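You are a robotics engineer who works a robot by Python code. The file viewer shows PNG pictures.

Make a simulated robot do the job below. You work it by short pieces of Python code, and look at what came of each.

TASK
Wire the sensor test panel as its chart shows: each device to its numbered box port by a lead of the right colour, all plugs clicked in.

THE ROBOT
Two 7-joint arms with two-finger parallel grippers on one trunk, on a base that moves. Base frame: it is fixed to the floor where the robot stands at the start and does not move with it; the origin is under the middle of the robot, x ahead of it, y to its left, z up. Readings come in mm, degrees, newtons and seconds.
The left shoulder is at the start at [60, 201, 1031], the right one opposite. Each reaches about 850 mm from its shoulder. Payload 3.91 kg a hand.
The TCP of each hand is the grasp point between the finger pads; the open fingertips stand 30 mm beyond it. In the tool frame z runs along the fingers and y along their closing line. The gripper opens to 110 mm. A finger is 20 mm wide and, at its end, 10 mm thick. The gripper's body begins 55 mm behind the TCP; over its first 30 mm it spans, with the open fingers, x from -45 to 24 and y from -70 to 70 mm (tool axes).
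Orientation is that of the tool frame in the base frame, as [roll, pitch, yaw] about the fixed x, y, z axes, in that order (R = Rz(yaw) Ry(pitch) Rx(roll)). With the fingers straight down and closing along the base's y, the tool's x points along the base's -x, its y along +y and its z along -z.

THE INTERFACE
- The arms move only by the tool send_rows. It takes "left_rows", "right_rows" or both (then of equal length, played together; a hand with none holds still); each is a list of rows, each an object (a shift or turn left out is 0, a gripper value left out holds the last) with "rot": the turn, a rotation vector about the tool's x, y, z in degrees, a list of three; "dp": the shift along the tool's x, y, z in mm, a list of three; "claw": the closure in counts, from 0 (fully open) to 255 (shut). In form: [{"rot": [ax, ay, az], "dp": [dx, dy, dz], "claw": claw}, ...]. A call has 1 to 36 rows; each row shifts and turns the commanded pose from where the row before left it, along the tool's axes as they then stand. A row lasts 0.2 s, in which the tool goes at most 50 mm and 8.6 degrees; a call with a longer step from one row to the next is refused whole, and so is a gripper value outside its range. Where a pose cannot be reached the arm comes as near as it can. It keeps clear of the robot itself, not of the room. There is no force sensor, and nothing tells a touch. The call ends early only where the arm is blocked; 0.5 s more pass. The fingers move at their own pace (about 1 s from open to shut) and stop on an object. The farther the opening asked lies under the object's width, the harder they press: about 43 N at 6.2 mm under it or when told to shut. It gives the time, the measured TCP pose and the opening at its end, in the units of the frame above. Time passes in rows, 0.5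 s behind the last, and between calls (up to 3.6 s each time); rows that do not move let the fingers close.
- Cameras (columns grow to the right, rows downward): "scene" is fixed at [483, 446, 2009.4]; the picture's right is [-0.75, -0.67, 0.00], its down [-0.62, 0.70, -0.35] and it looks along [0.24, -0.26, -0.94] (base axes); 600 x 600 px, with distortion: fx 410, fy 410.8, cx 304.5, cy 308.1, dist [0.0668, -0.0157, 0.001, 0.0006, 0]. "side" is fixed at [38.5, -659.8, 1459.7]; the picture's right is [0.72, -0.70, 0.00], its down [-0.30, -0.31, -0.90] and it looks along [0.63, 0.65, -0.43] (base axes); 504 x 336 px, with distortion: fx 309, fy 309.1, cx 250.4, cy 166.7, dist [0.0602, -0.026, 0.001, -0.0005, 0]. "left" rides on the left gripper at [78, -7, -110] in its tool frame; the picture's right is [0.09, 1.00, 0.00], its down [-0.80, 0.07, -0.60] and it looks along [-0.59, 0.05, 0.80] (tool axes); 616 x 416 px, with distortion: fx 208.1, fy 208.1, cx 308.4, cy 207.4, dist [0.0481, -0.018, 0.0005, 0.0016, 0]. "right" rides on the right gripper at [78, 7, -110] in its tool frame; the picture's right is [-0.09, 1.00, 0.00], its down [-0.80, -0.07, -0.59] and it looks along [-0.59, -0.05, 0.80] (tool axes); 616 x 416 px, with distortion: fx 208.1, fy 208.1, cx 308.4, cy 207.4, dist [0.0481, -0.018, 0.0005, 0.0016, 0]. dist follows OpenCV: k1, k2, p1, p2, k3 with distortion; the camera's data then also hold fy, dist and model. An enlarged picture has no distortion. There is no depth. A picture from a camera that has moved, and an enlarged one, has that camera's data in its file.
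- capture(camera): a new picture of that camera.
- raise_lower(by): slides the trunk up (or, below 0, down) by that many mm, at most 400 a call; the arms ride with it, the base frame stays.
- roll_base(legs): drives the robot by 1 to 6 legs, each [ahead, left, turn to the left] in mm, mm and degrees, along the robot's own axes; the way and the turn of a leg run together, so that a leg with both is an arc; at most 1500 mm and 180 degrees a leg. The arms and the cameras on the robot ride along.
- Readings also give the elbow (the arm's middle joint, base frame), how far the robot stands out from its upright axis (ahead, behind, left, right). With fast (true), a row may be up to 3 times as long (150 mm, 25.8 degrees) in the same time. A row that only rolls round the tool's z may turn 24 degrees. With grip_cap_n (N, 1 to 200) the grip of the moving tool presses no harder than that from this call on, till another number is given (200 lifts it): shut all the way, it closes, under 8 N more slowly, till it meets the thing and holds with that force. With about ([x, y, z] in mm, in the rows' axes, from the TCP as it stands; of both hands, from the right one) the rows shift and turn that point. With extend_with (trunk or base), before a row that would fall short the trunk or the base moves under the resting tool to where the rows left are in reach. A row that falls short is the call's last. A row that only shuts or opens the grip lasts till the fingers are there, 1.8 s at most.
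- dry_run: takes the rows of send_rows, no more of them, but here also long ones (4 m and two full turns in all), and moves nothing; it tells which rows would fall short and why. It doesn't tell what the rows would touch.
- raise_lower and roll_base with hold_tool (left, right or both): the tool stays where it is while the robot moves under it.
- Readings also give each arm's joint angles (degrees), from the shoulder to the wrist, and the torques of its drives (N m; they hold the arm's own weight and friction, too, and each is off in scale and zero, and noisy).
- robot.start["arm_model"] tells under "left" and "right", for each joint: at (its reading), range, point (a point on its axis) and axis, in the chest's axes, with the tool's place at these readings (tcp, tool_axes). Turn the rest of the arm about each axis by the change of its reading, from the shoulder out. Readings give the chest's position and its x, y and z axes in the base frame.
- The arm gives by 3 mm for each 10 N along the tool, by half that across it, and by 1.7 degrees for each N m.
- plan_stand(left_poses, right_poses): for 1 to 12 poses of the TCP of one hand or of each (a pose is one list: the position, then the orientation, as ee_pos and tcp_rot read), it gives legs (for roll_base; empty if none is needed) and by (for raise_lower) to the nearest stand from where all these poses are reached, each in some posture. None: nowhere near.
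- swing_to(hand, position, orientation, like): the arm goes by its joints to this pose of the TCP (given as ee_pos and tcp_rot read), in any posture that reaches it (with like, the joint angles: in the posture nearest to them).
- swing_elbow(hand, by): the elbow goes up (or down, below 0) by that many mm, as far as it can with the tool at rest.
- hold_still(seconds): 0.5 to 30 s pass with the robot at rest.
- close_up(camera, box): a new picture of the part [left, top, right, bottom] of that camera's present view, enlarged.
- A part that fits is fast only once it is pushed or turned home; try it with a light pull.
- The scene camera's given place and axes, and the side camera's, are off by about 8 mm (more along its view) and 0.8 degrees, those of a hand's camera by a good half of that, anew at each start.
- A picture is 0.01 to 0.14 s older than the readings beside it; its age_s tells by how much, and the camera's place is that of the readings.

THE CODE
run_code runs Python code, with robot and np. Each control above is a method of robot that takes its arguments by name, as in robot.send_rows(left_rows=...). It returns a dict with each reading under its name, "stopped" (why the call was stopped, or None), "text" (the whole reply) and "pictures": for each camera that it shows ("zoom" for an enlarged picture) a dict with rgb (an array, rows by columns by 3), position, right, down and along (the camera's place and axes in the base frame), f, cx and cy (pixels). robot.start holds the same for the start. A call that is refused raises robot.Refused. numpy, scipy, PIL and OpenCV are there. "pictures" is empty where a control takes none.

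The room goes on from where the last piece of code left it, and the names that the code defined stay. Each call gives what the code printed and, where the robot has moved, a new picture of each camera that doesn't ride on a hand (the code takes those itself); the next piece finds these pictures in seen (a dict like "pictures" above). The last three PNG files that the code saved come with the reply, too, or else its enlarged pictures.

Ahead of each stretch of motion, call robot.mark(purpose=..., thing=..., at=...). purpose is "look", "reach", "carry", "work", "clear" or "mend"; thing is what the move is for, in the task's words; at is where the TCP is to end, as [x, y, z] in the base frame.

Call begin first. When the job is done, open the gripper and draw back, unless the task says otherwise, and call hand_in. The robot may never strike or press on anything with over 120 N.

Request:
begin()

```text
The code runs in /workdir/runs/start0.
t: 0.0
left_ee_pos: [417.6, 156.3, 1214.9]
left_tcp_rot: [180.0, -0.1, -180.0]
left_finger_gap: 110.1
left_joint angles: [-26.4, 14.6, -0.3, 71.1, -18.3, 102.8, 23.4]
left_joint torques: [-3.9, -8.31, 2.35, -4.21, 0.01, 0.07, 0.02]
left_elbow: [136.4, 278.3, 1349.9]
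right_ee_pos: [338.4, -163.9, 1196.5]
right_tcp_rot: [-179.9, 0.0, 179.9]
right_finger_gap: 110.0
right_joint angles: [-18.7, 1.6, 11.8, 88.8, -17.8, 99.7, 29.1]
right_joint torques: [-3.26, -6.93, 2.46, -5.01, 0.01, 0.03, 0.01]
right_elbow: [69.0, -315.6, 1348.1]
trunk travel left (down, up): [-475.0, 115.0]
robot x, y, heading: [-1.5, -0.0, -0.1]
stands out: [466.0, 287.0, 353.0, 391.0]
chest position: [2.2, -1.3, 1030.2]
chest axes: [[1.0, 0.0, -0.0013], [0.0, 1.0, 0.0001], [0.0013, -0.0001, 1.0]]
at 0 s; pictures: scene, side
```

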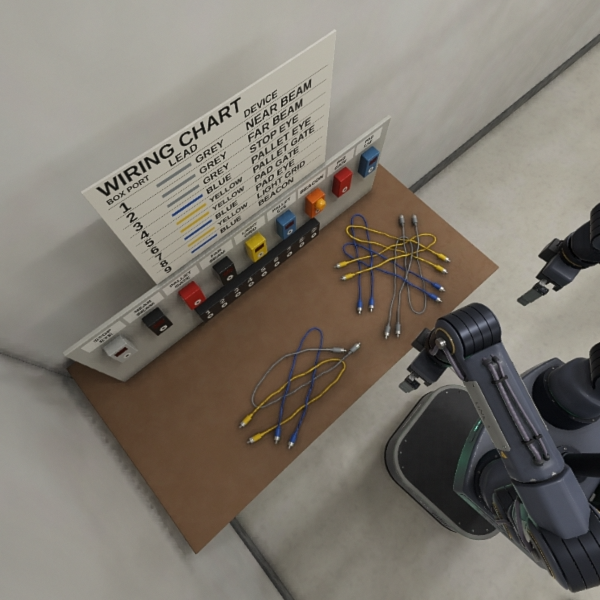

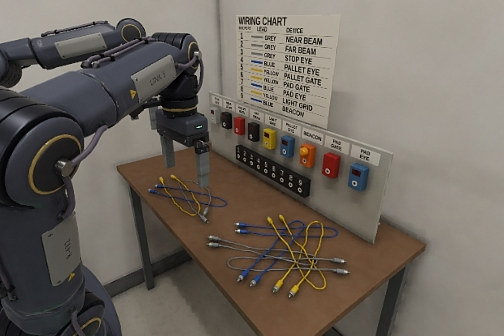

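```python
import numpy as np, cv2
from PIL import Image
print(robot.start.keys())
print(robot.start['arm_model'])
for k,v in robot.start['pictures'].items():
    print(k,{a:b for a,b in v.items() if a!='rgb'})
r=robot.close_up(camera='scene',box=[70,20,350,300])
print(r['text'])
Image.fromarray(r['pictures']['zoom']['rgb']).save('a.png')
print(r['pictures']['zoom']['rgb'].shape)
r=robot.close_up(camera='side',box=[225,5,355,135])
Image.fromarray(r['pictures']['zoom']['rgb']).save('b.png')
r=robot.close_up(camera='side',box=[200,80,400,220])
Image.fromarray(r['pictures']['zoom']['rgb']).save('c.png')
```

```text
dict_keys(['stopped', 'text', 't', 'left_ee_pos', 'left_tcp_rot', 'left_finger_gap', 'left_joint angles', 'left_joint torques', 'left_elbow', 'right_ee_pos', 'right_tcp_rot', 'right_finger_gap', 'right_joint angles', 'right_joint torques', 'right_elbow', 'trunk travel left (down, up)', 'robot x, y, heading', 'stands out', 'chest position', 'chest axes', 'pictures', 'arm_model'])
{'left': {'at': [-26.41, 14.59, -0.27, 71.11, -18.33, 102.76, 23.39], 'range': [[-129.0, 129.0], [-84.0, 118.0], [-147.0, 147.0], [2.0, 152.0], [-164.0, 164.0], [-115.0, 115.0], [-172.0, 172.0]], 'point': [[58.9, 146.3, -150.9], [58.7, 201.5, 0.3], [81.4, 224.5, 96.4], [134.5, 278.1, 320.6], [223.9, 239.5, 342.8], [413.7, 157.3, 390.0], [413.8, 157.3, 320.0]], 'axis': [[-0.0012, 0.343, 0.9394], [0.4452, 0.8413, -0.3066], [-0.2244, -0.2267, -0.9478], [0.4411, 0.8436, -0.3062], [-0.8948, 0.3872, -0.2224], [0.397, 0.9178, 0.0005], [-0.0016, 0.0001, 1.0]], 'slides': [False, False, False, False, False, False, False], 'tcp': [414.0, 157.3, 185.0], 'tool_axes': [[-1.0, 0.0, -0.0016], [0.0, 1.0, -0.0001], [0.0016, -0.0001, -1.0]]}, 'right': {'at': [-18.73, 1.64, 11.83, 88.79, -17.77, 99.66, 29.13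], 'range': [[-129.0, 129.0], [-84.0, 118.0], [-147.0, 147.0], [2.0, 152.0], [-164.0, 164.0], [-115.0, 115.0], [-172.0, 172.0]], 'point': [[58.9, -146.1, -150.9], [58.7, -201.3, 0.3], [61.3, -235.2, 95.9], [67.4, -314.2, 318.8], [153.4, -266.3, 335.7], [336.0, -164.5, 371.5], [336.1, -164.5, 301.5]], 'axis': [[0.0012, 0.3428, -0.9394], [-0.3215, 0.8897, 0.3243], [0.0258, -0.3341, 0.9422], [-0.5088, 0.8069, 0.3001], [0.8609, 0.48, 0.1691], [-0.4869, 0.8735, -0.0007], [0.0014, 0.0, -1.0]], 'slides': [False, False, False, False, False, False, False], 'tcp': [336.3, -164.5, 166.5], 'tool_axes': [[-1.0, 0.0, -0.0014], [0.0, 1.0, 0.0], [0.0014, 0.0, -1.0]]}}
scene {'position': array([ 483. ,  446. , 2009.4]), 'right': array([-0.7461, -0.6658,  0.    ]), 'down': array([-0.6228,  0.6979, -0.3537]), 'along': array([ 0.2355, -0.2639, -0.9354]), 'f': 410.0, 'cx': 304.5, 'cy': 308.1, 'fy': 410.8, 'dist': array([ 0.0668, -0.0157,  0.001 ,  0.0006,  0.    ]), 'model': 'radial', 'age_s': 0.105}
right {'position': array([ 262.9, -156.2, 1305.6]), 'right': array([8.820e-02, 9.961e-01, 5.000e-04]), 'down': array([ 0.8021, -0.0713,  0.5929]), 'along': array([ 0.5906, -0.052 , -0.8053]), 'f': 208.1, 'cx': 308.4, 'cy': 207.4, 'fy': 208.1, 'dist': array([ 0.0481, -0.018 ,  0.0005,  0.0016,  0.    ]), 'model': 'radial', 'age_s': 0.047}
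left {'position': array([ 338.6,  148.9, 1323.4]), 'right': array([-8.770e-02,  9.961e-01, -3.000e-04]), 'down': array([0.8022, 0.0707, 0.5929]), 'along': array([ 0.5906,  0.0517, -0.8053]), 'f': 208.1, 'cx': 308.4, 'cy': 207.4, 'fy': 208.1, 'dist': array([ 0.0481, -0.018 ,  0.0005,  0.0016,  0.    ]), 'model': 'radial', 'age_s': 0.016}
side {'position': array([  38.5, -659.8, 1459.7]), 'right': array([ 0.7171, -0.697 ,  0.    ]), 'down': array([-0.2997, -0.3083, -0.9028]), 'along': array([ 0.6292,  0.6474, -0.43  ]), 'f': 309.0, 'cx': 250.4, 'cy': 166.7, 'fy': 309.1, 'dist': array([ 0.0602, -0.026 ,  0.001 , -0.0005,  0.    ]), 'model': 'radial', 'age_s': 0.095}
2.18 times; it has an f, cx and cy of its own
(600, 600, 3)
at 0 s; pictures: a.png, b.png, c.png
```

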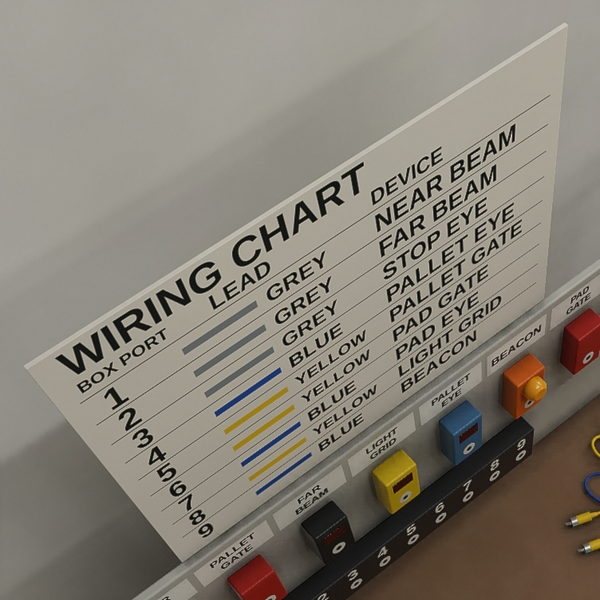

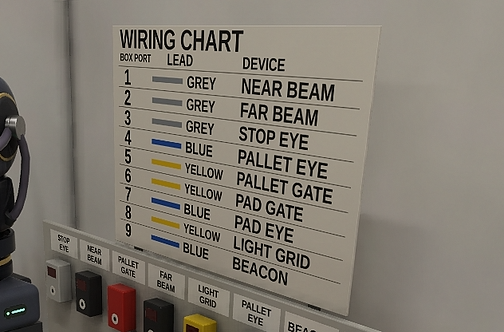

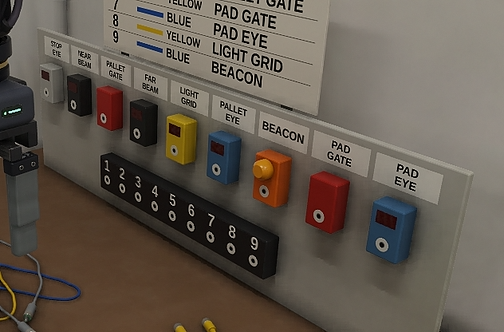

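```python
def save(p,name,scale=1):
    im=Image.fromarray(p['rgb'])
    if scale!=1: im=im.resize((int(im.width*scale),int(im.height*scale)),Image.LANCZOS)
    im.save(name)
def cu(cam,box,name=None,scale=1):
    r=robot.close_up(camera=cam,box=box)
    p=r['pictures']['zoom']
    if name: save(p,name,scale)
    return p
def cap(cam,name=None,scale=1):
    r=robot.capture(camera=cam)
    p=r['pictures'][cam]
    if name: save(p,name,scale)
    return p
P={}
P['sR']=cu('scene',[320,200,465,345],'a.png',1.6)
P['sL']=cu('scene',[225,315,370,460],'b.png',1.6)
P['sideR']=cu('side',[195,200,360,310],'c.png',2)
print({a:b for a,b in P['sR'].items() if a!='rgb'})
```

```text
{'position': array([ 483. ,  446. , 2009.4]), 'right': array([-0.7461, -0.6658,  0.    ]), 'down': array([-0.6228,  0.6979, -0.3537]), 'along': array([ 0.2355, -0.2639, -0.9354]), 'f': 1705.7, 'cx': -62.4, 'cy': 447.0, 'age_s': 0.105}
at 0 s; pictures: a.png, b.png, c.png
```

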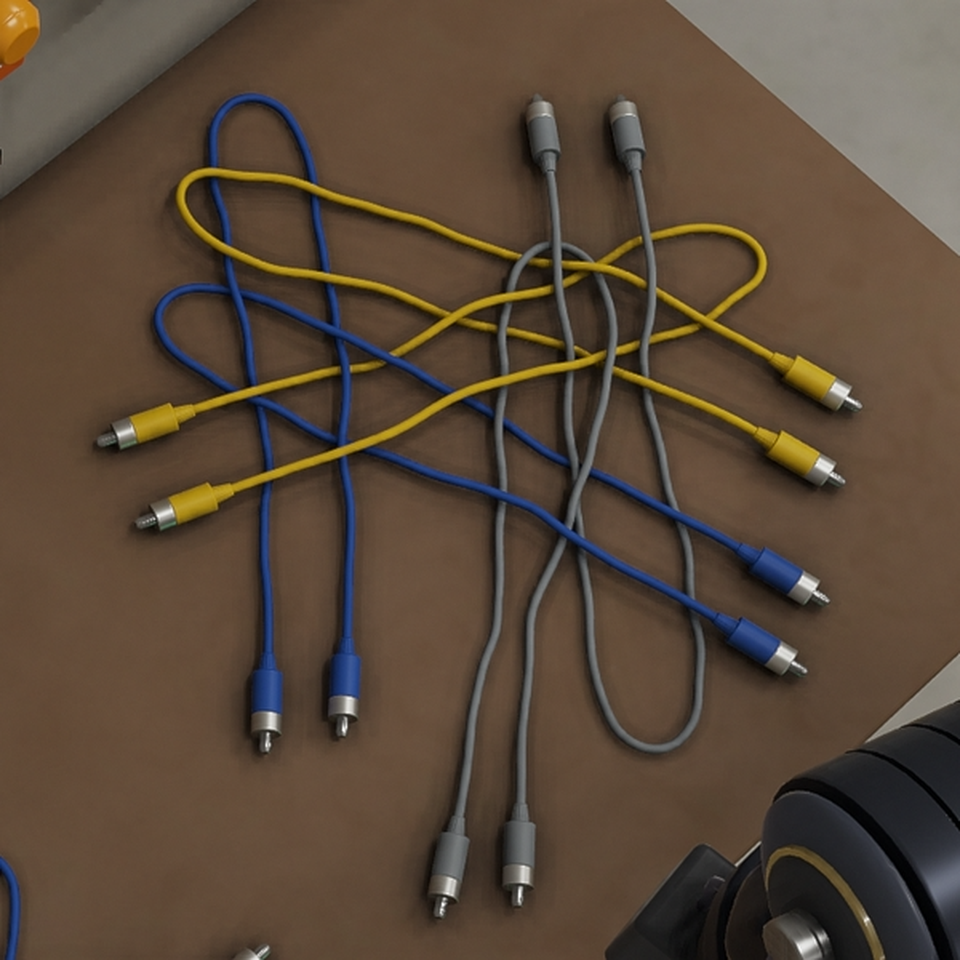

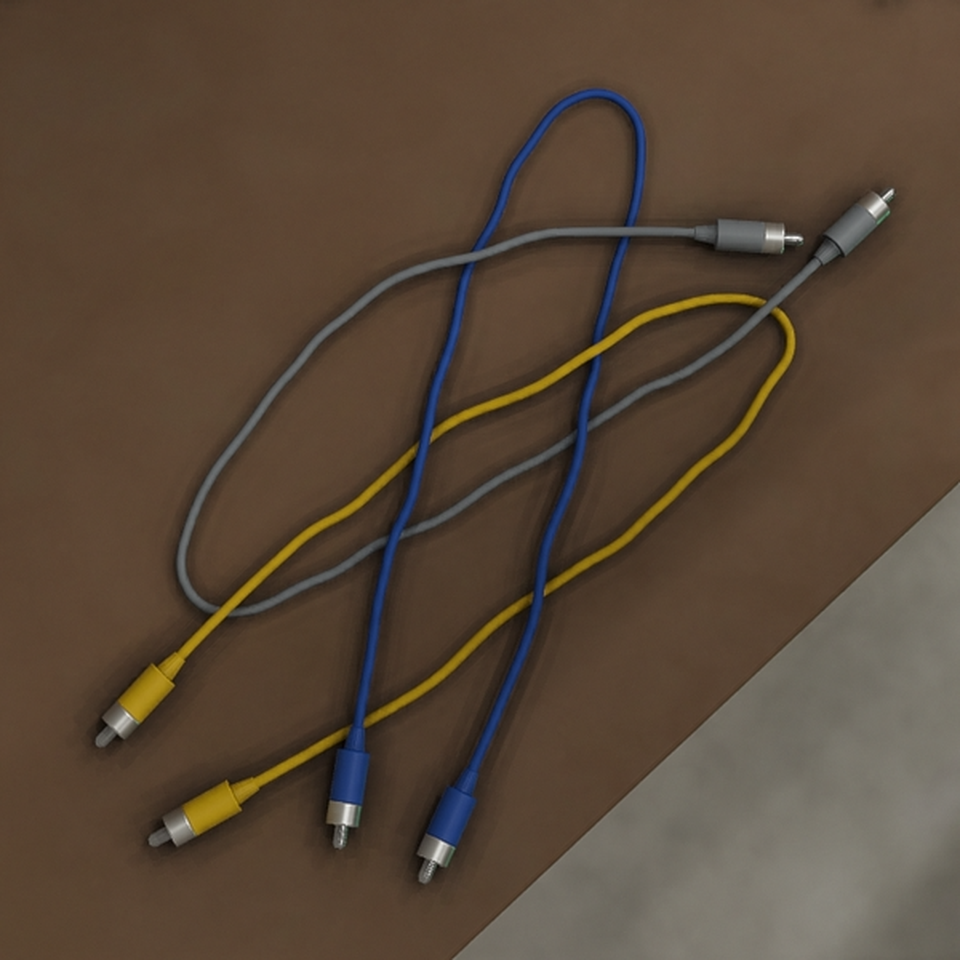

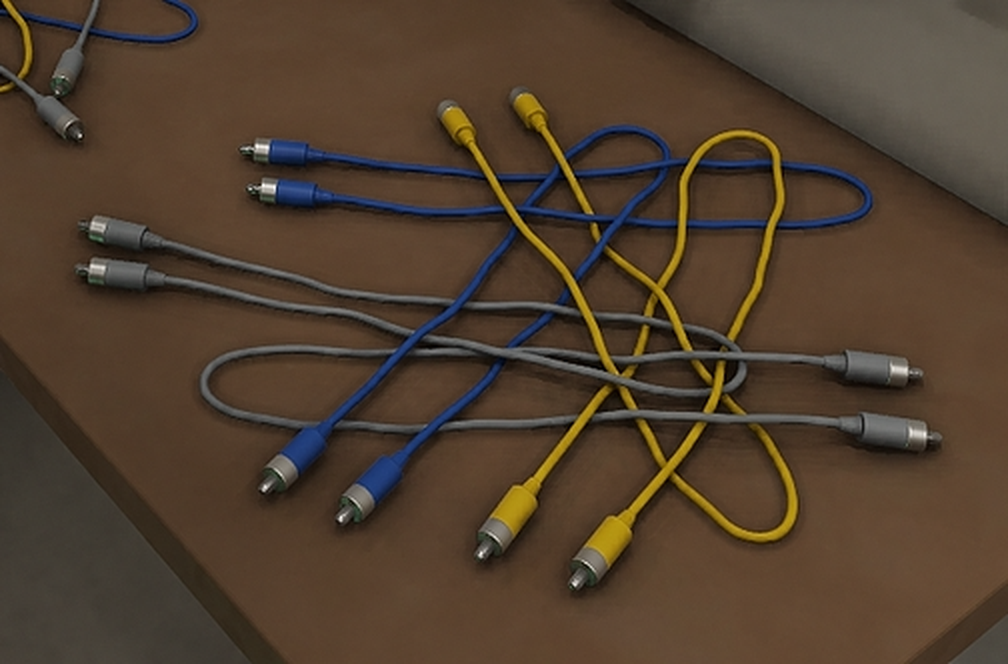

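```python
P['L0']=cap('left','a.png',2)
P['R0']=cap('right','b.png',2)
P['sideL']=cu('side',[135,165,240,235],'c.png',2)
```

```text
at 0 s; pictures: a.png, b.png, c.png
```

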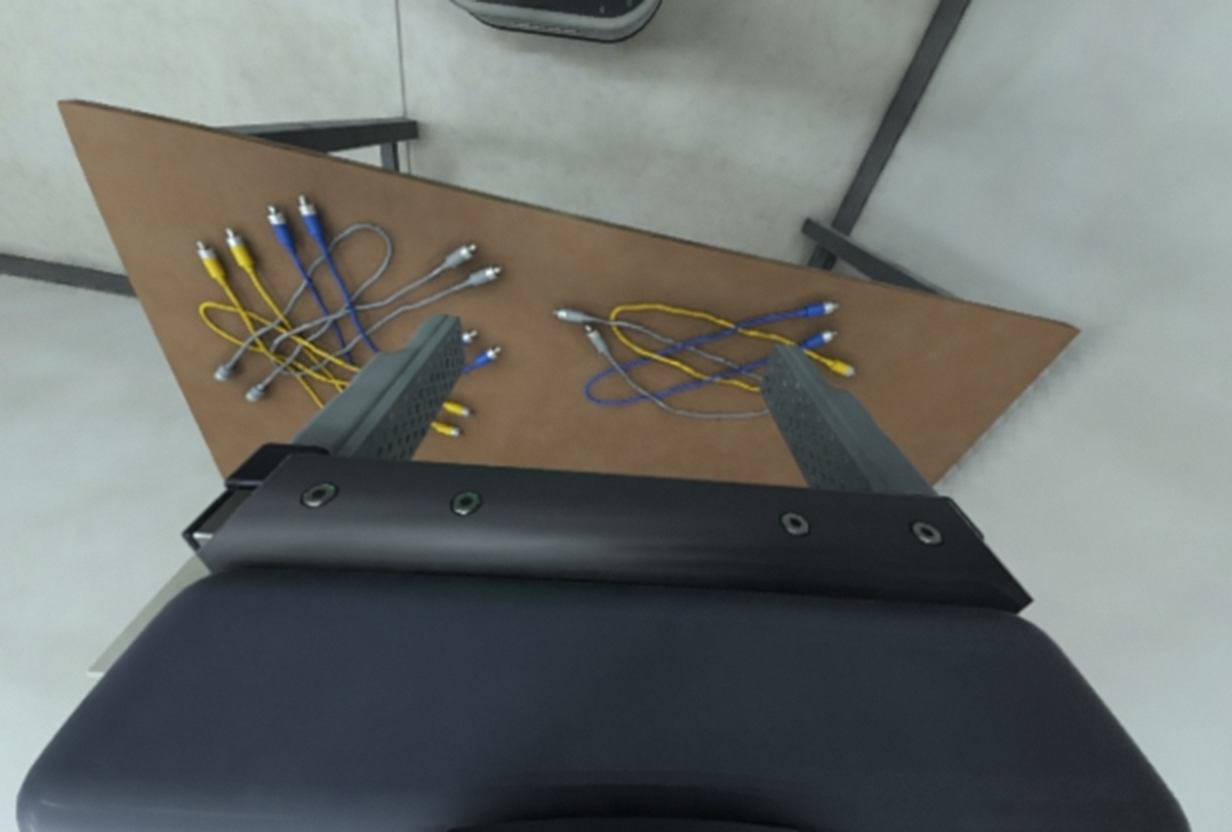

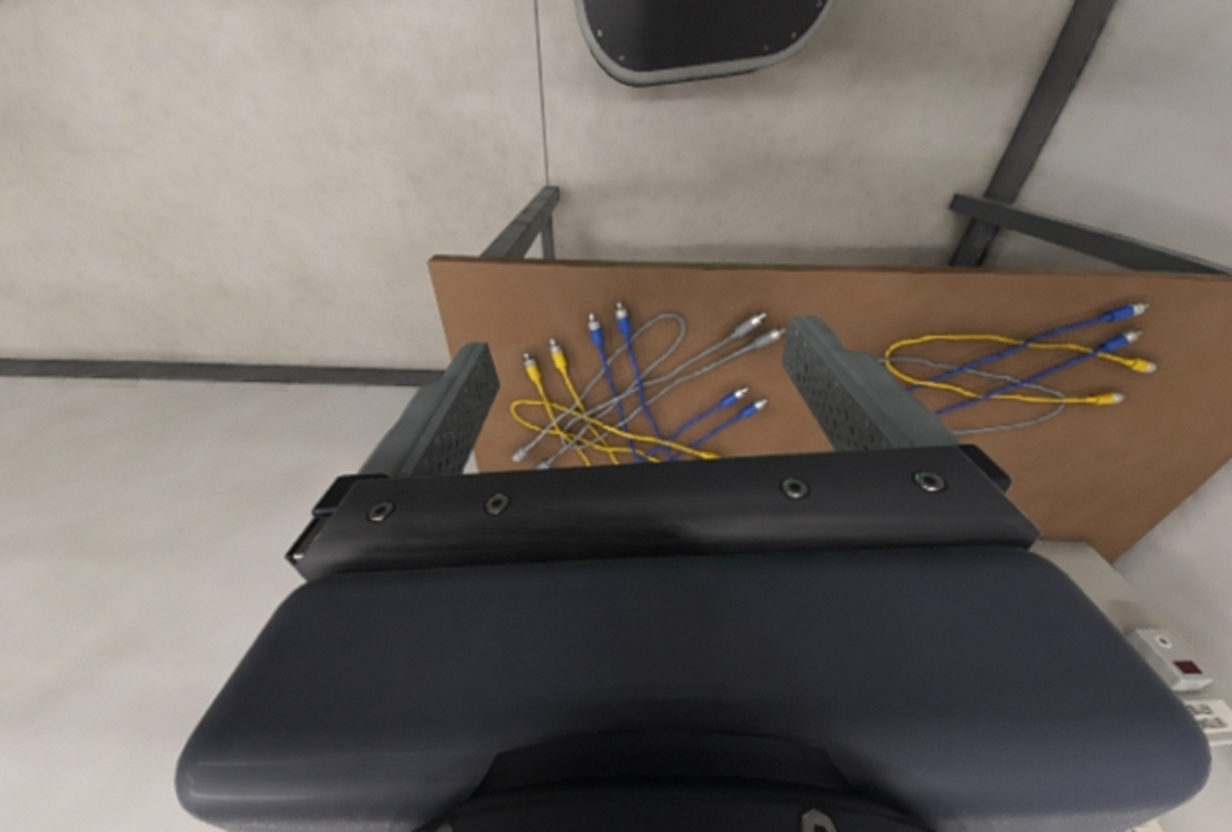

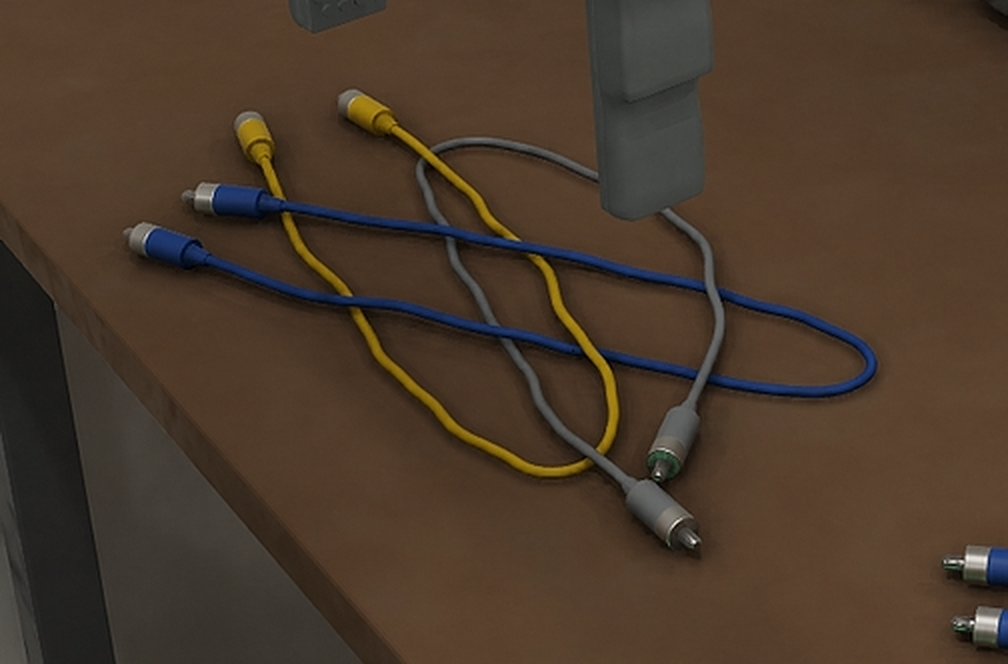

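```python
P['sP1']=cu('scene',[95,265,215,385],'a.png',1.6)
P['sP2']=cu('scene',[185,205,315,335],'b.png',1.6)
P['sP3']=cu('scene',[270,130,395,255],'c.png',1.6)
```

```text
at 0 s; pictures: a.png, b.png, c.png
```

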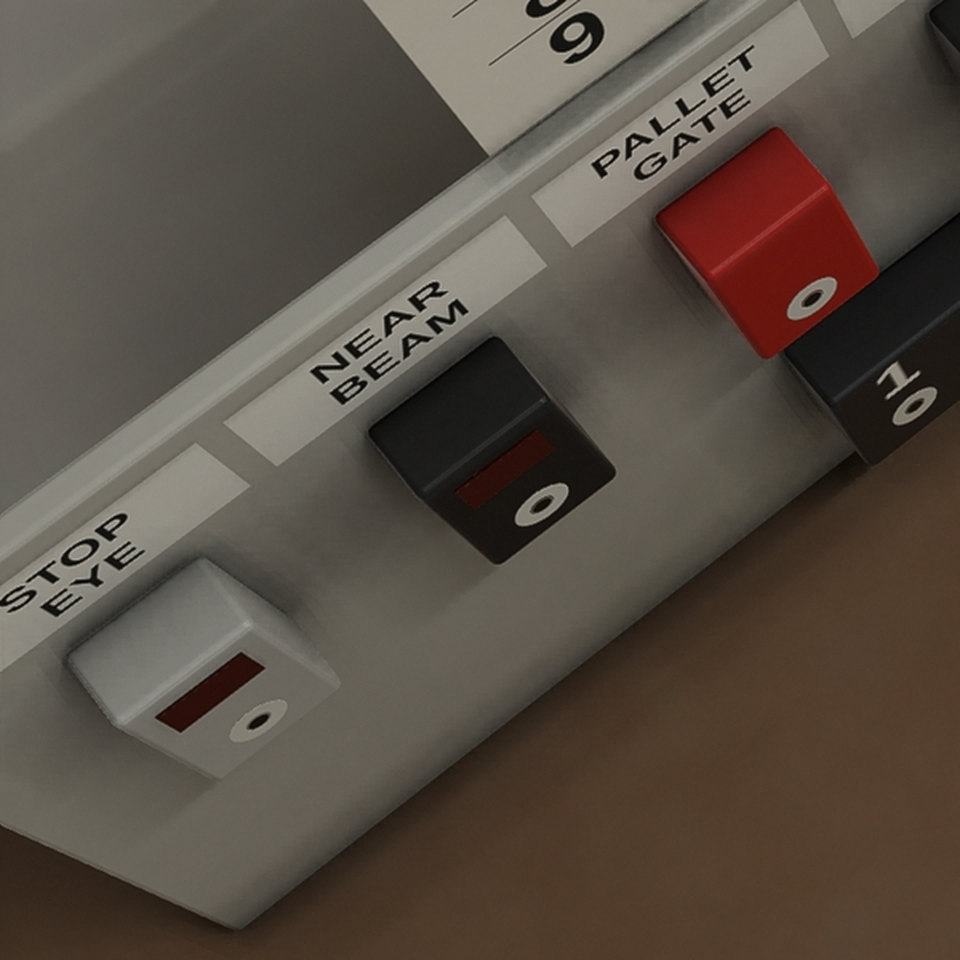

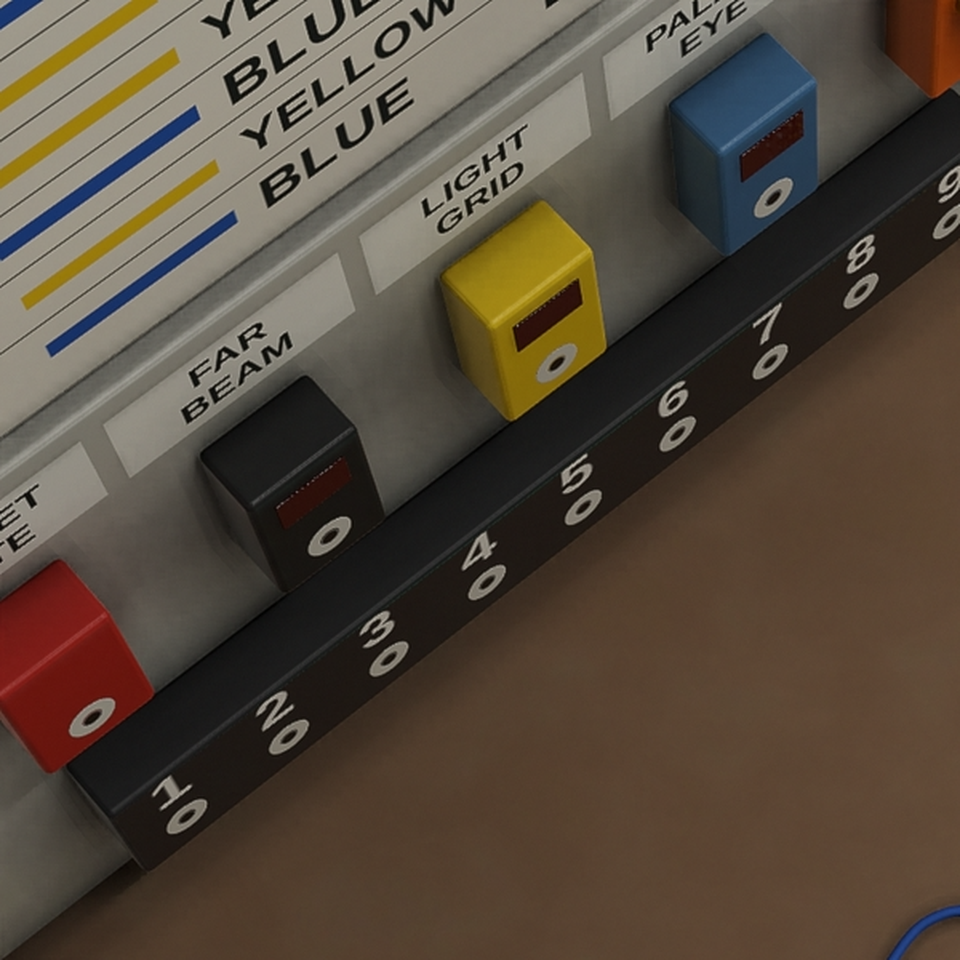

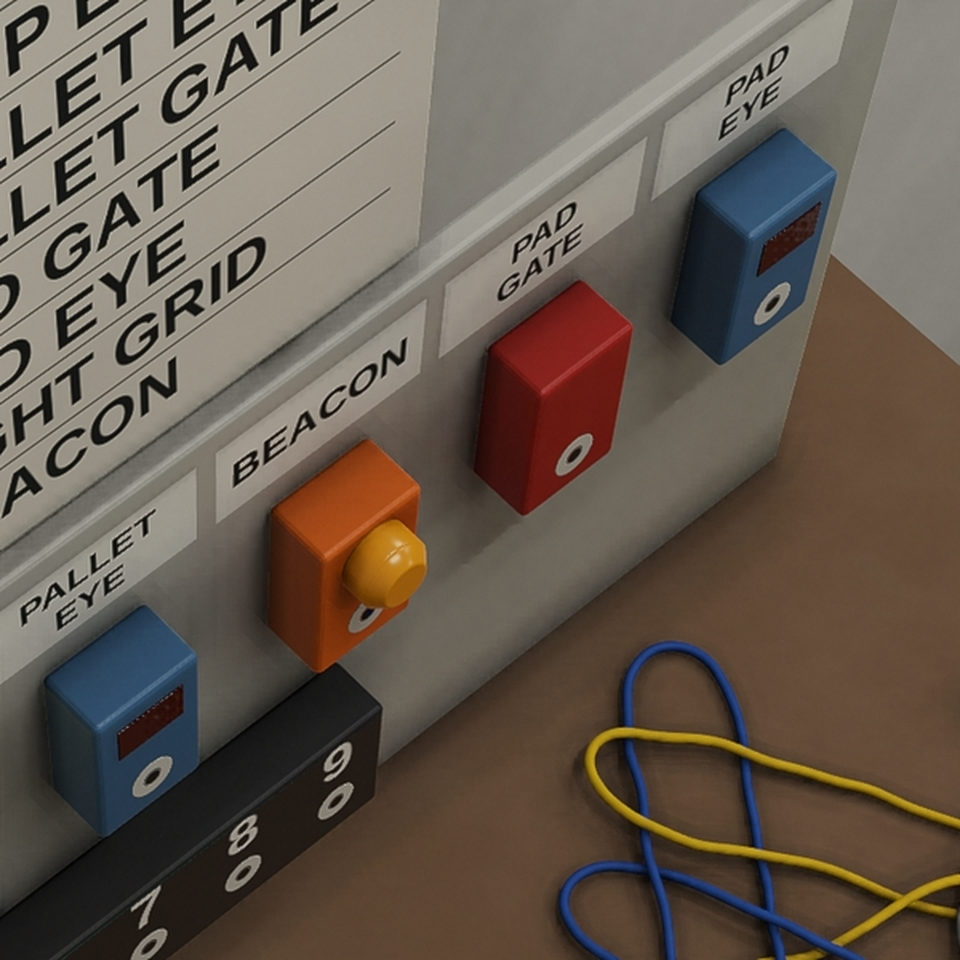

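```python
P['dP1']=cu('side',[203,90,293,150],'a.png',2)
P['dP2']=cu('side',[228,138,318,198],'b.png',2)
P['dP3']=cu('side',[275,125,380,195],'c.png',2)
```

```text
at 0 s; pictures: a.png, b.png, c.png
```

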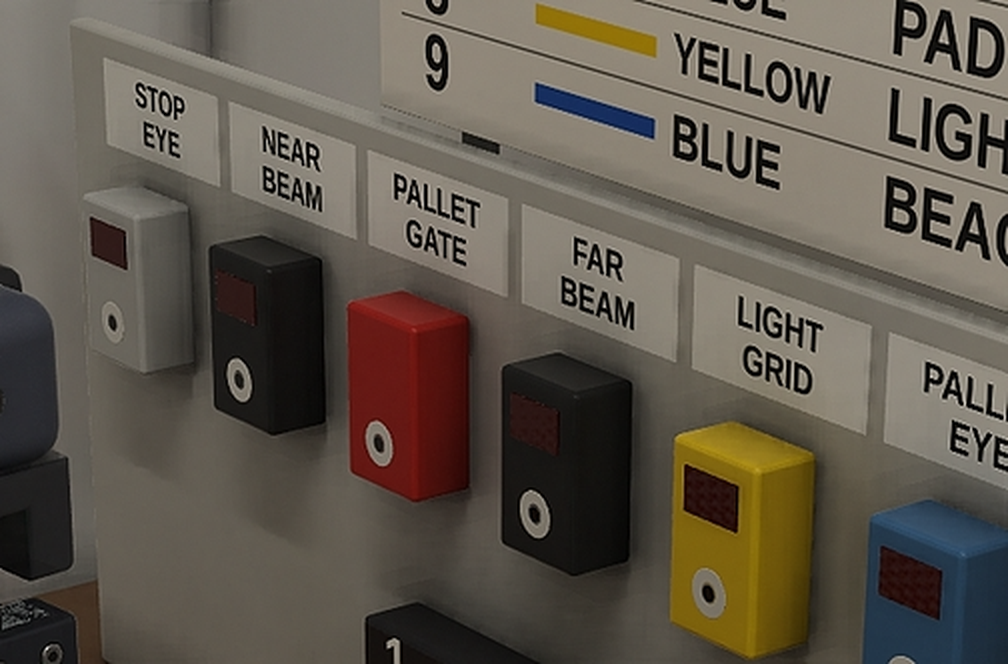

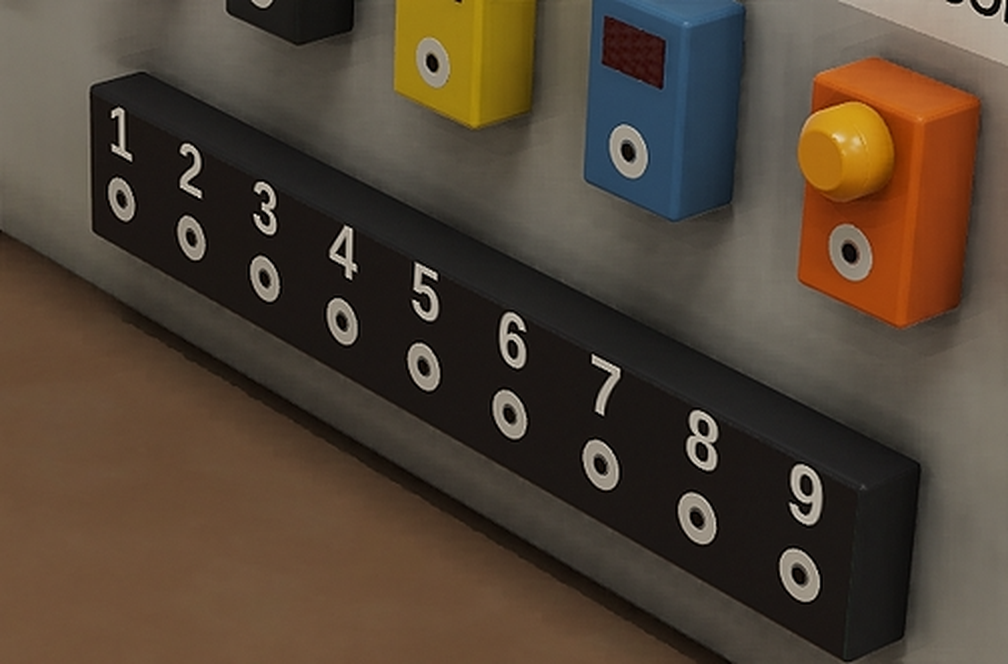

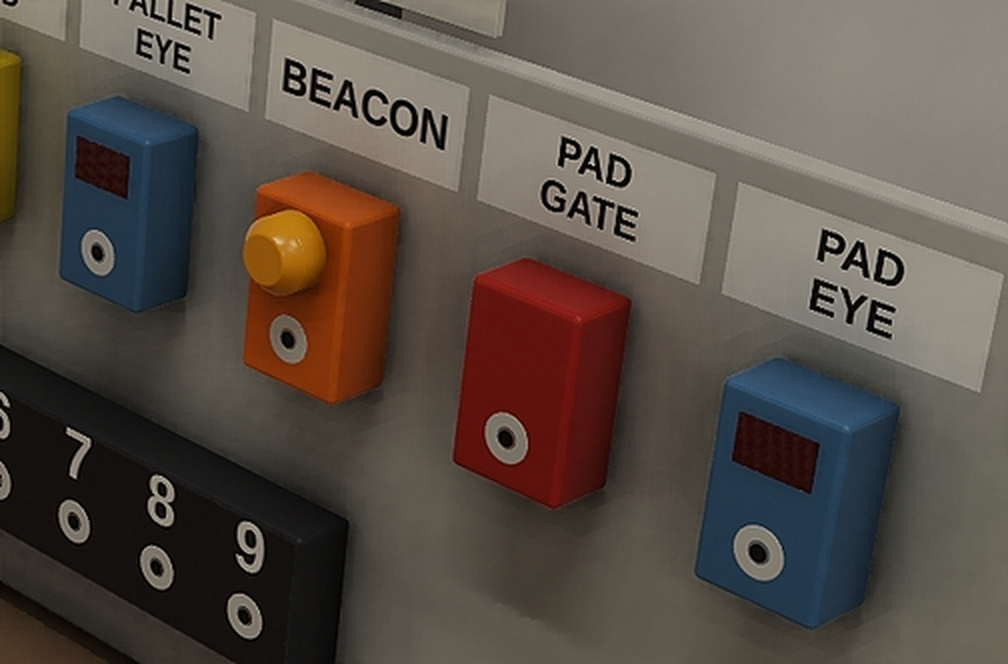

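```python
from scipy.spatial.transform import Rotation as Rot
from scipy.optimize import least_squares
np.set_printoptions(precision=2,suppress=True,linewidth=160)
def camR(p):
    M=np.stack([p['right'],p['down'],p['along']],1)
    u,s,vt=np.linalg.svd(M); return u@vt
def norm_xy(p,uv):
    uv=np.array(uv,float)
    if 'dist' in p:
        K=np.array([[p['f'],0,p['cx']],[0,p.get('fy',p['f']),p['cy']],[0,0,1]])
        return cv2.undistortPointsIter(uv.reshape(1,1,2),K,np.array(p['dist'],float),None,None,(3,50,1e-9)).ravel()
    return np.array([(uv[0]-p['cx'])/p['f'],(uv[1]-p['cy'])/p['f']])
def ray(p,uv):
    x=norm_xy(p,uv); d=camR(p)@np.array([x[0],x[1],1]); return np.array(p['position'],float),d/np.linalg.norm(d)
def tri(rays):
    A=np.zeros((3,3));b=np.zeros(3)
    for o,d in rays:
        M=np.eye(3)-np.outer(d,d);A+=M;b+=M@o
    X=np.linalg.solve(A,b)
    return X,[float(np.linalg.norm(np.cross(X-o,d))) for o,d in rays]
def us(uv,s): return (np.array(uv,float)+0.5)/s-0.5
def ring_center(p,uv,rad=22):
    # centroid of the filled bright ring
    im=p['rgb'].astype(np.float32); g=im.min(2)
    u,v=uv; x0=int(max(u-rad,0));y0=int(max(v-rad,0))
    sub=g[y0:int(v+rad),x0:int(u+rad)]
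    sub=cv2.resize(sub,None,fx=4,fy=4,interpolation=cv2.INTER_CUBIC)
    hi=np.percentile(sub,96); lo=np.percentile(sub,30)
    m=(sub>(hi+lo)/2).astype(np.uint8)
    cs,h=cv2.findContours(m,cv2.RETR_EXTERNAL,cv2.CHAIN_APPROX_NONE)
    c0=((u-x0+.5)*4-.5,(v-y0+.5)*4-.5)
    for c in cs:
        if len(c)>20 and cv2.pointPolygonTest(cv2.convexHull(c),c0,False)>=0:
            e=cv2.fitEllipse(c); return np.array([(e[0][0]+.5)/4-.5+x0,(e[0][1]+.5)/4-.5+y0]),np.array(e[1])/4
    return np.array(uv),None
obs={
'STOP':[('sP1',(258,721)),('dP1',(113,322))],
'NEAR':[('sP1',(541,505)),('dP1',(239,380))],
'PLG':[('sP1',(812,298)),('sP2',(92,717)),('dP1',(379,443))],
'FAR':[('sP2',(330,536)),('dP1',(535,513))],
'LIGHT':[('sP2',(557,363)),('dP1',(708,593)),('dP2',(432,62))],
'PLE':[('sP2',(773,197)),('sP3',(152,777)),('dP2',(628,151)),('dP3',(98,252))],
'BEAC':[('sP3',(367,614)),('dP2',(850,252)),('dP3',(288,339))],
'PDG':[('sP3',(574,454)),('dP3',(506,438))],
'PDE':[('sP3',(772,303)),('dP3',(758,552))],
'1':[('sP2',(186,816)),('sP1',(915,405)),('dP2',(121,199))],
'2':[('sP2',(288,737)),('dP2',(191,238))],
'3':[('sP2',(388,659)),('dP2',(264,278))],
'4':[('sP2',(486,582)),('dP2',(342,322))],
'5':[('sP2',(582,507)),('dP2',(423,367))],
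'6':[('sP2',(677,433)),('dP2',(509,414))],
'7':[('sP2',(770,361)),('dP2',(601,465))],
'8':[('sP2',(860,290)),('sP3',(243,873)),('dP2',(697,518))],
'9':[('sP3',(336,801)),('dP2',(799,575))],
}
OB={}
for k,l in obs.items():
    rs=[];OB[k]=[]
    for n,uv in l:
        s=1.6 if n[0]=='s' else 2
        u=us(uv,s); c,sz=ring_center(P[n],u)
        d=np.linalg.norm(c-u)
        if d>1.2 or sz is None: c=u
        OB[k].append((n,c)); rs.append(ray(P[n],c))
        #print(k,n,d,sz)
    X,e=tri(rs); print(k,X,np.round(e,1), None if sz is None else sz/P[n]['f']*np.dot(X-P[n]['position'],P[n]['along']))
```

```text
STOP [ 967.45  553.88 1008.74] [12.1 12.1] [ 9.29 19.08]
NEAR [ 955.13  448.98 1008.3 ] [12.4 12.4] [ 9.8  19.16]
PLG [ 945.9   342.08 1010.05] [ 8.4  8.4 16.8] [10.37 18.92]
FAR [ 930.32  239.46 1008.16] [12.9 12.9] [10.94 18.96]
LIGHT [ 914.86  137.13 1006.06] [17.4  8.7  8.7] [11.72 18.78]
PLE [ 905.8    30.55 1007.93] [13.3 13.3 13.2 13.3] [12.45 18.94]
BEAC [ 890.84  -71.24 1004.76] [17.4  8.7  8.7] [13.16 18.84]
PDG [ 881.82 -178.12 1007.15] [13.6 13.6] [14.08 18.96]
PDE [ 870.02 -282.55 1006.5 ] [13.7 13.7] [14.96 19.33]
1 [946.06 332.56 884.6 ] [ 9.1  9.1 18.2] [10.1  18.93]
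2 [936.62 284.92 882.79] [13.7 13.7] [10.32 18.9 ]
3 [930.75 235.03 882.73] [13.8 13.8] [10.69 18.96]
4 [924.93 185.29 882.63] [13.9 13.9] [10.92 18.98]
5 [919.09 135.46 882.48] [14. 14.] [11.2  18.91]
6 [913.28  85.75 882.37] [14.2 14.2] [11.46 18.93]
7 [907.52  35.97 882.2 ] [14.3 14.3] [11.78 18.98]
8 [905.16 -16.15 884.37] [ 9.6  9.6 19.1] [12.14 18.96]
9 [896.03 -63.5  881.79] [14.4 14.4] [12.4  19.05]
at 0 s; pictures: none, as the robot has not moved
```

```python
P['L0a']=cu('left',[85,85,265,225],'a.png',1.6)
P['L0b']=cu('left',[265,115,445,235],'b.png',1.6)
P['R0a']=cu('right',[240,135,405,245],'c.png',1.6)
```

```text
at 0 s; pictures: a.png, b.png, c.png
```

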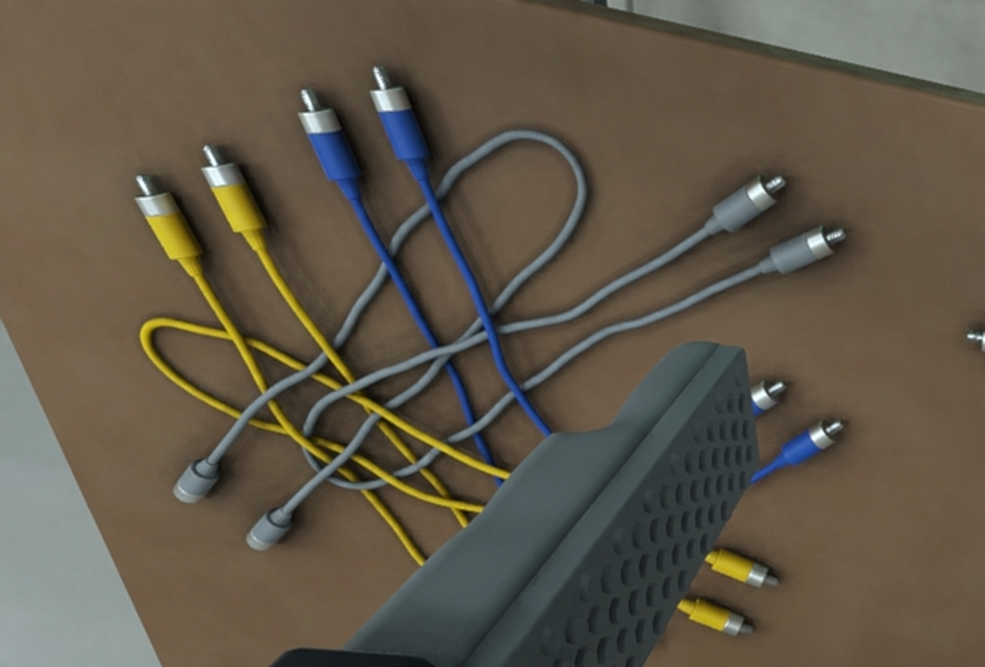

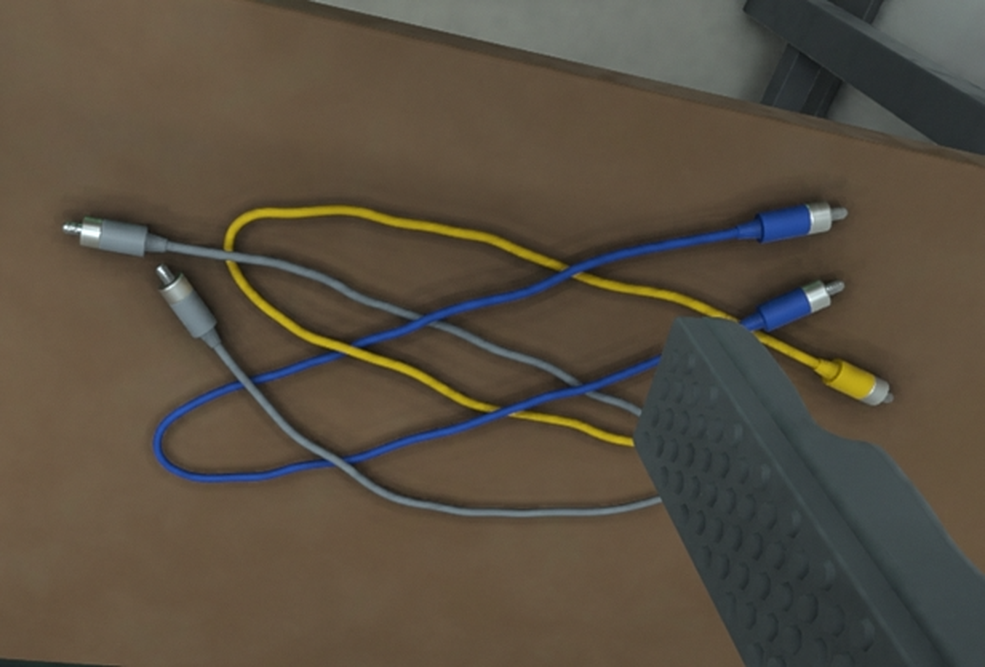

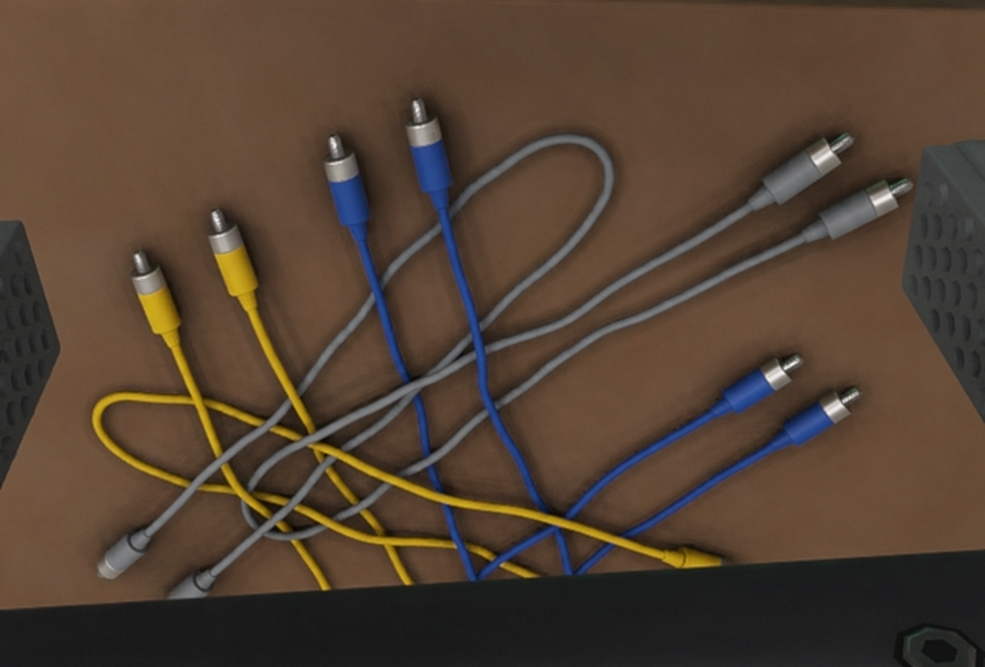

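```python
P['sHL']=cu('scene',[385,300,505,420],'a.png',1.6)
P['sHR']=cu('scene',[500,215,600,315],'b.png',1.6)
P['dH']=cu('side',[110,75,290,195],'c.png',2)
```

```text
at 0 s; pictures: a.png, b.png, c.png
```

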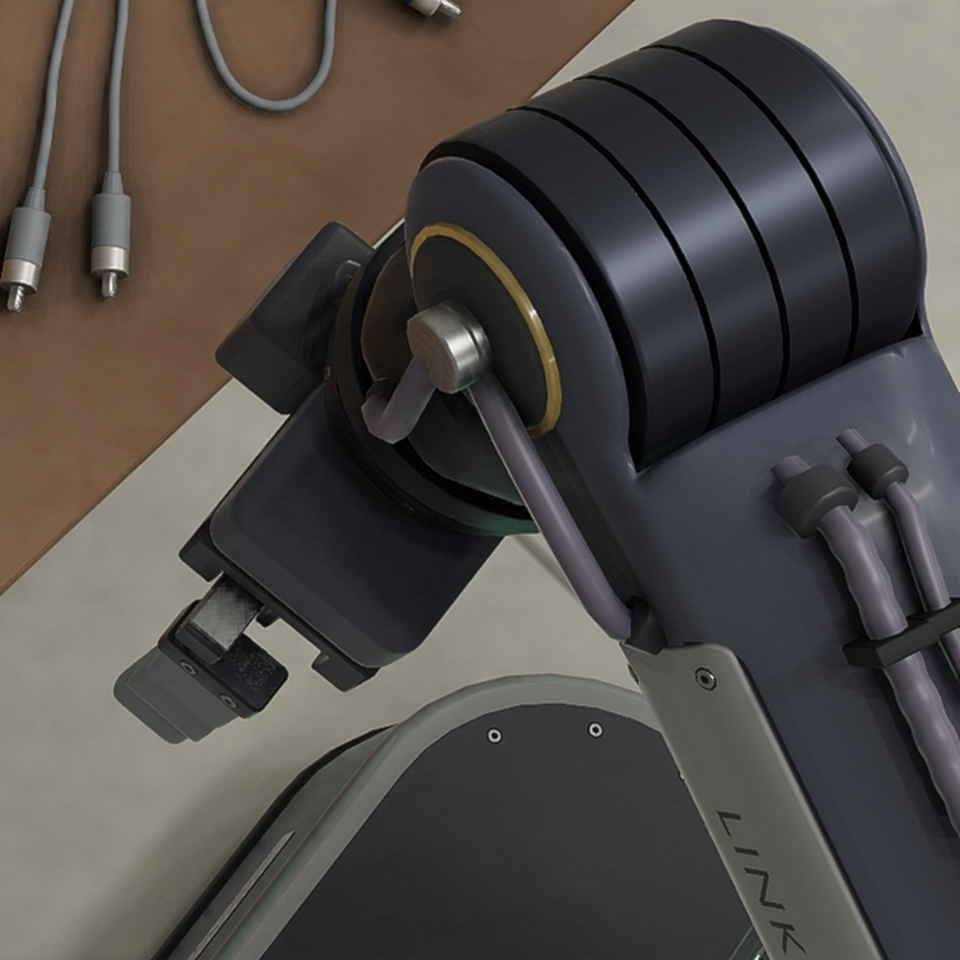

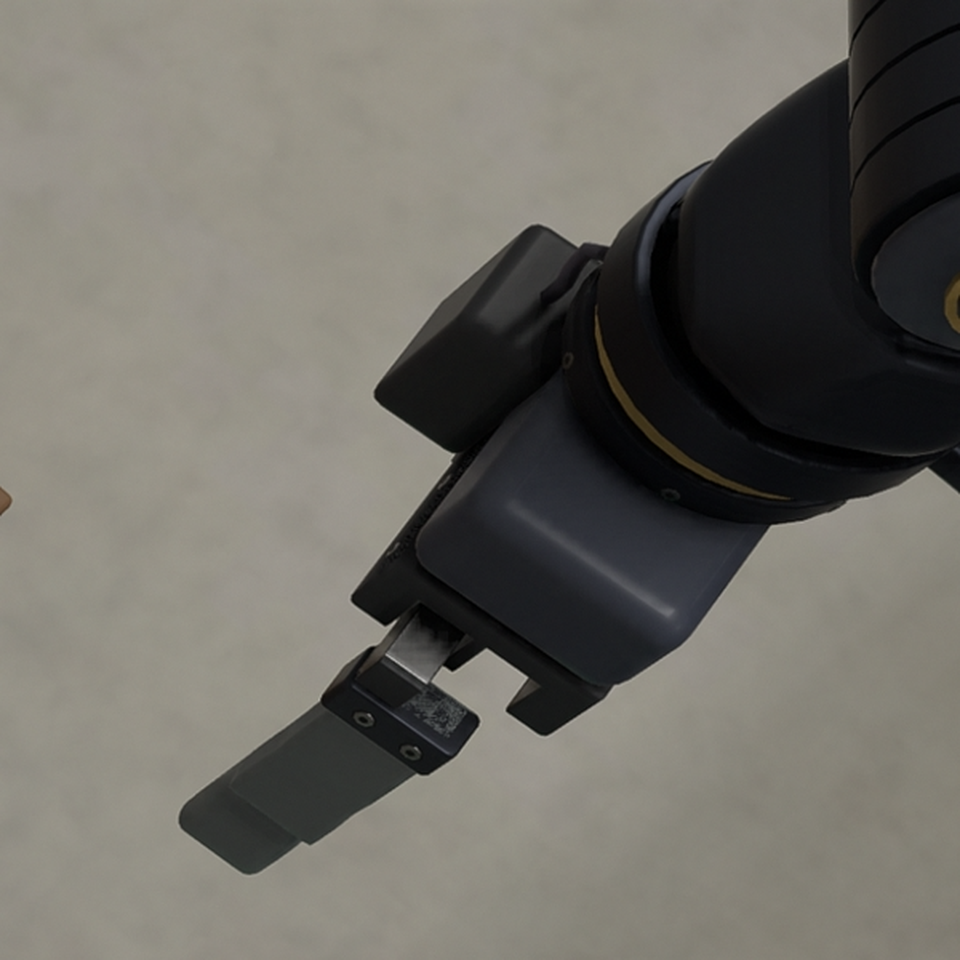

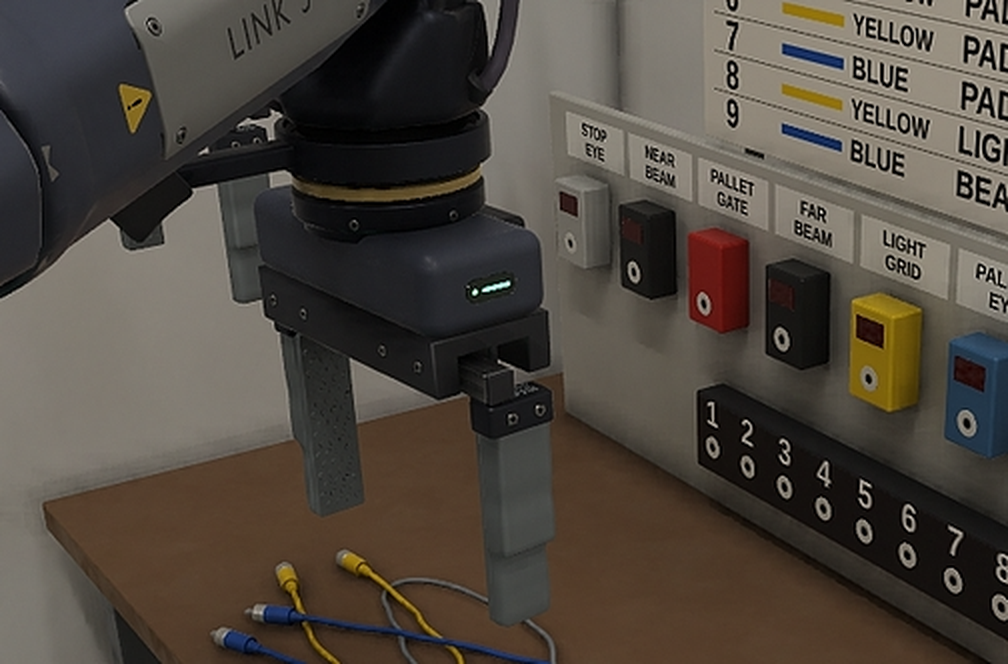

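```python
def Rrpy(r): return Rot.from_euler('xyz',r,degrees=True).as_matrix()
ST=robot.start
def tpose(r,h): return np.array(r[h+'_ee_pos'],float),Rrpy(r[h+'_tcp_rot'])
def proj_raw(p,X,o=None,R=None):
    o=np.array(p['position']) if o is None else o; R=camR(p) if R is None else R
    c=(np.atleast_2d(X)-o)@R
    x=c[:,0]/c[:,2];y=c[:,1]/c[:,2]
    if 'dist' in p:
        k1,k2,p1,p2,k3=p['dist'];r2=x*x+y*y;f=1+k1*r2+k2*r2**2+k3*r2**3
        x,y=x*f+2*p1*x*y+p2*(r2+2*x*x),y*f+p1*(r2+2*y*y)+2*p2*x*y
    return np.stack([p['f']*x+p['cx'],p.get('fy',p['f'])*y+p['cy']],1)
for h,n in(('right','R0a'),('left','L0a'),('left','L0b')):
    t,R=tpose(ST,h)
    print(h,(np.array(P[n]['position'])-t)@R, P[n]['f'])
    print(R.T@camR(P[n]))
    for q in([10,55,30],[-10,55,30],[10,-55,30],[-10,-55,30]):
        print(q,(proj_raw(P[n],t+R@q)+.5)*1.6-.5)
P['Lf1']=cu('left',[180,140,270,220],'a.png',1.6)
P['Lf2']=cu('left',[350,150,440,230],'b.png',1.6)
P['Rf']=cu('right',[215,140,435,230],'c.png',2.4)
```

```text
right [  75.51    7.38 -109.11] 783.3
[[-0.09 -0.8  -0.59]
 [ 1.   -0.07 -0.05]
 [-0.   -0.59  0.81]]
[10, 55, 30] [[856.4  156.45]]
[-10, 55, 30] [[837.04 302.71]]
[10, -55, 30] [[-52.25 229.99]]
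[-10, -55, 30] [[ -6.17 366.2 ]]
left [  79.19   -7.4  -108.36] 628.0
[[ 0.09 -0.8  -0.59]
 [ 1.    0.07  0.05]
 [ 0.   -0.59  0.8 ]]
[10, 55, 30] [[1485.17  438.22]]
[-10, 55, 30] [[1448.95  544.69]]
[10, -55, 30] [[763.85 380.52]]
[-10, -55, 30] [[779.21 494.96]]
left [  79.19   -7.4  -108.36] 723.3
[[ 0.09 -0.8  -0.59]
 [ 1.    0.07  0.05]
 [ 0.   -0.59  0.8 ]]
[10, 55, 30] [[659.12 345.39]]
[-10, 55, 30] [[617.42 468.01]]
[10, -55, 30] [[-171.65  278.93]]
[-10, -55, 30] [[-153.96  410.74]]
at 0 s; pictures: a.png, b.png, c.png
```

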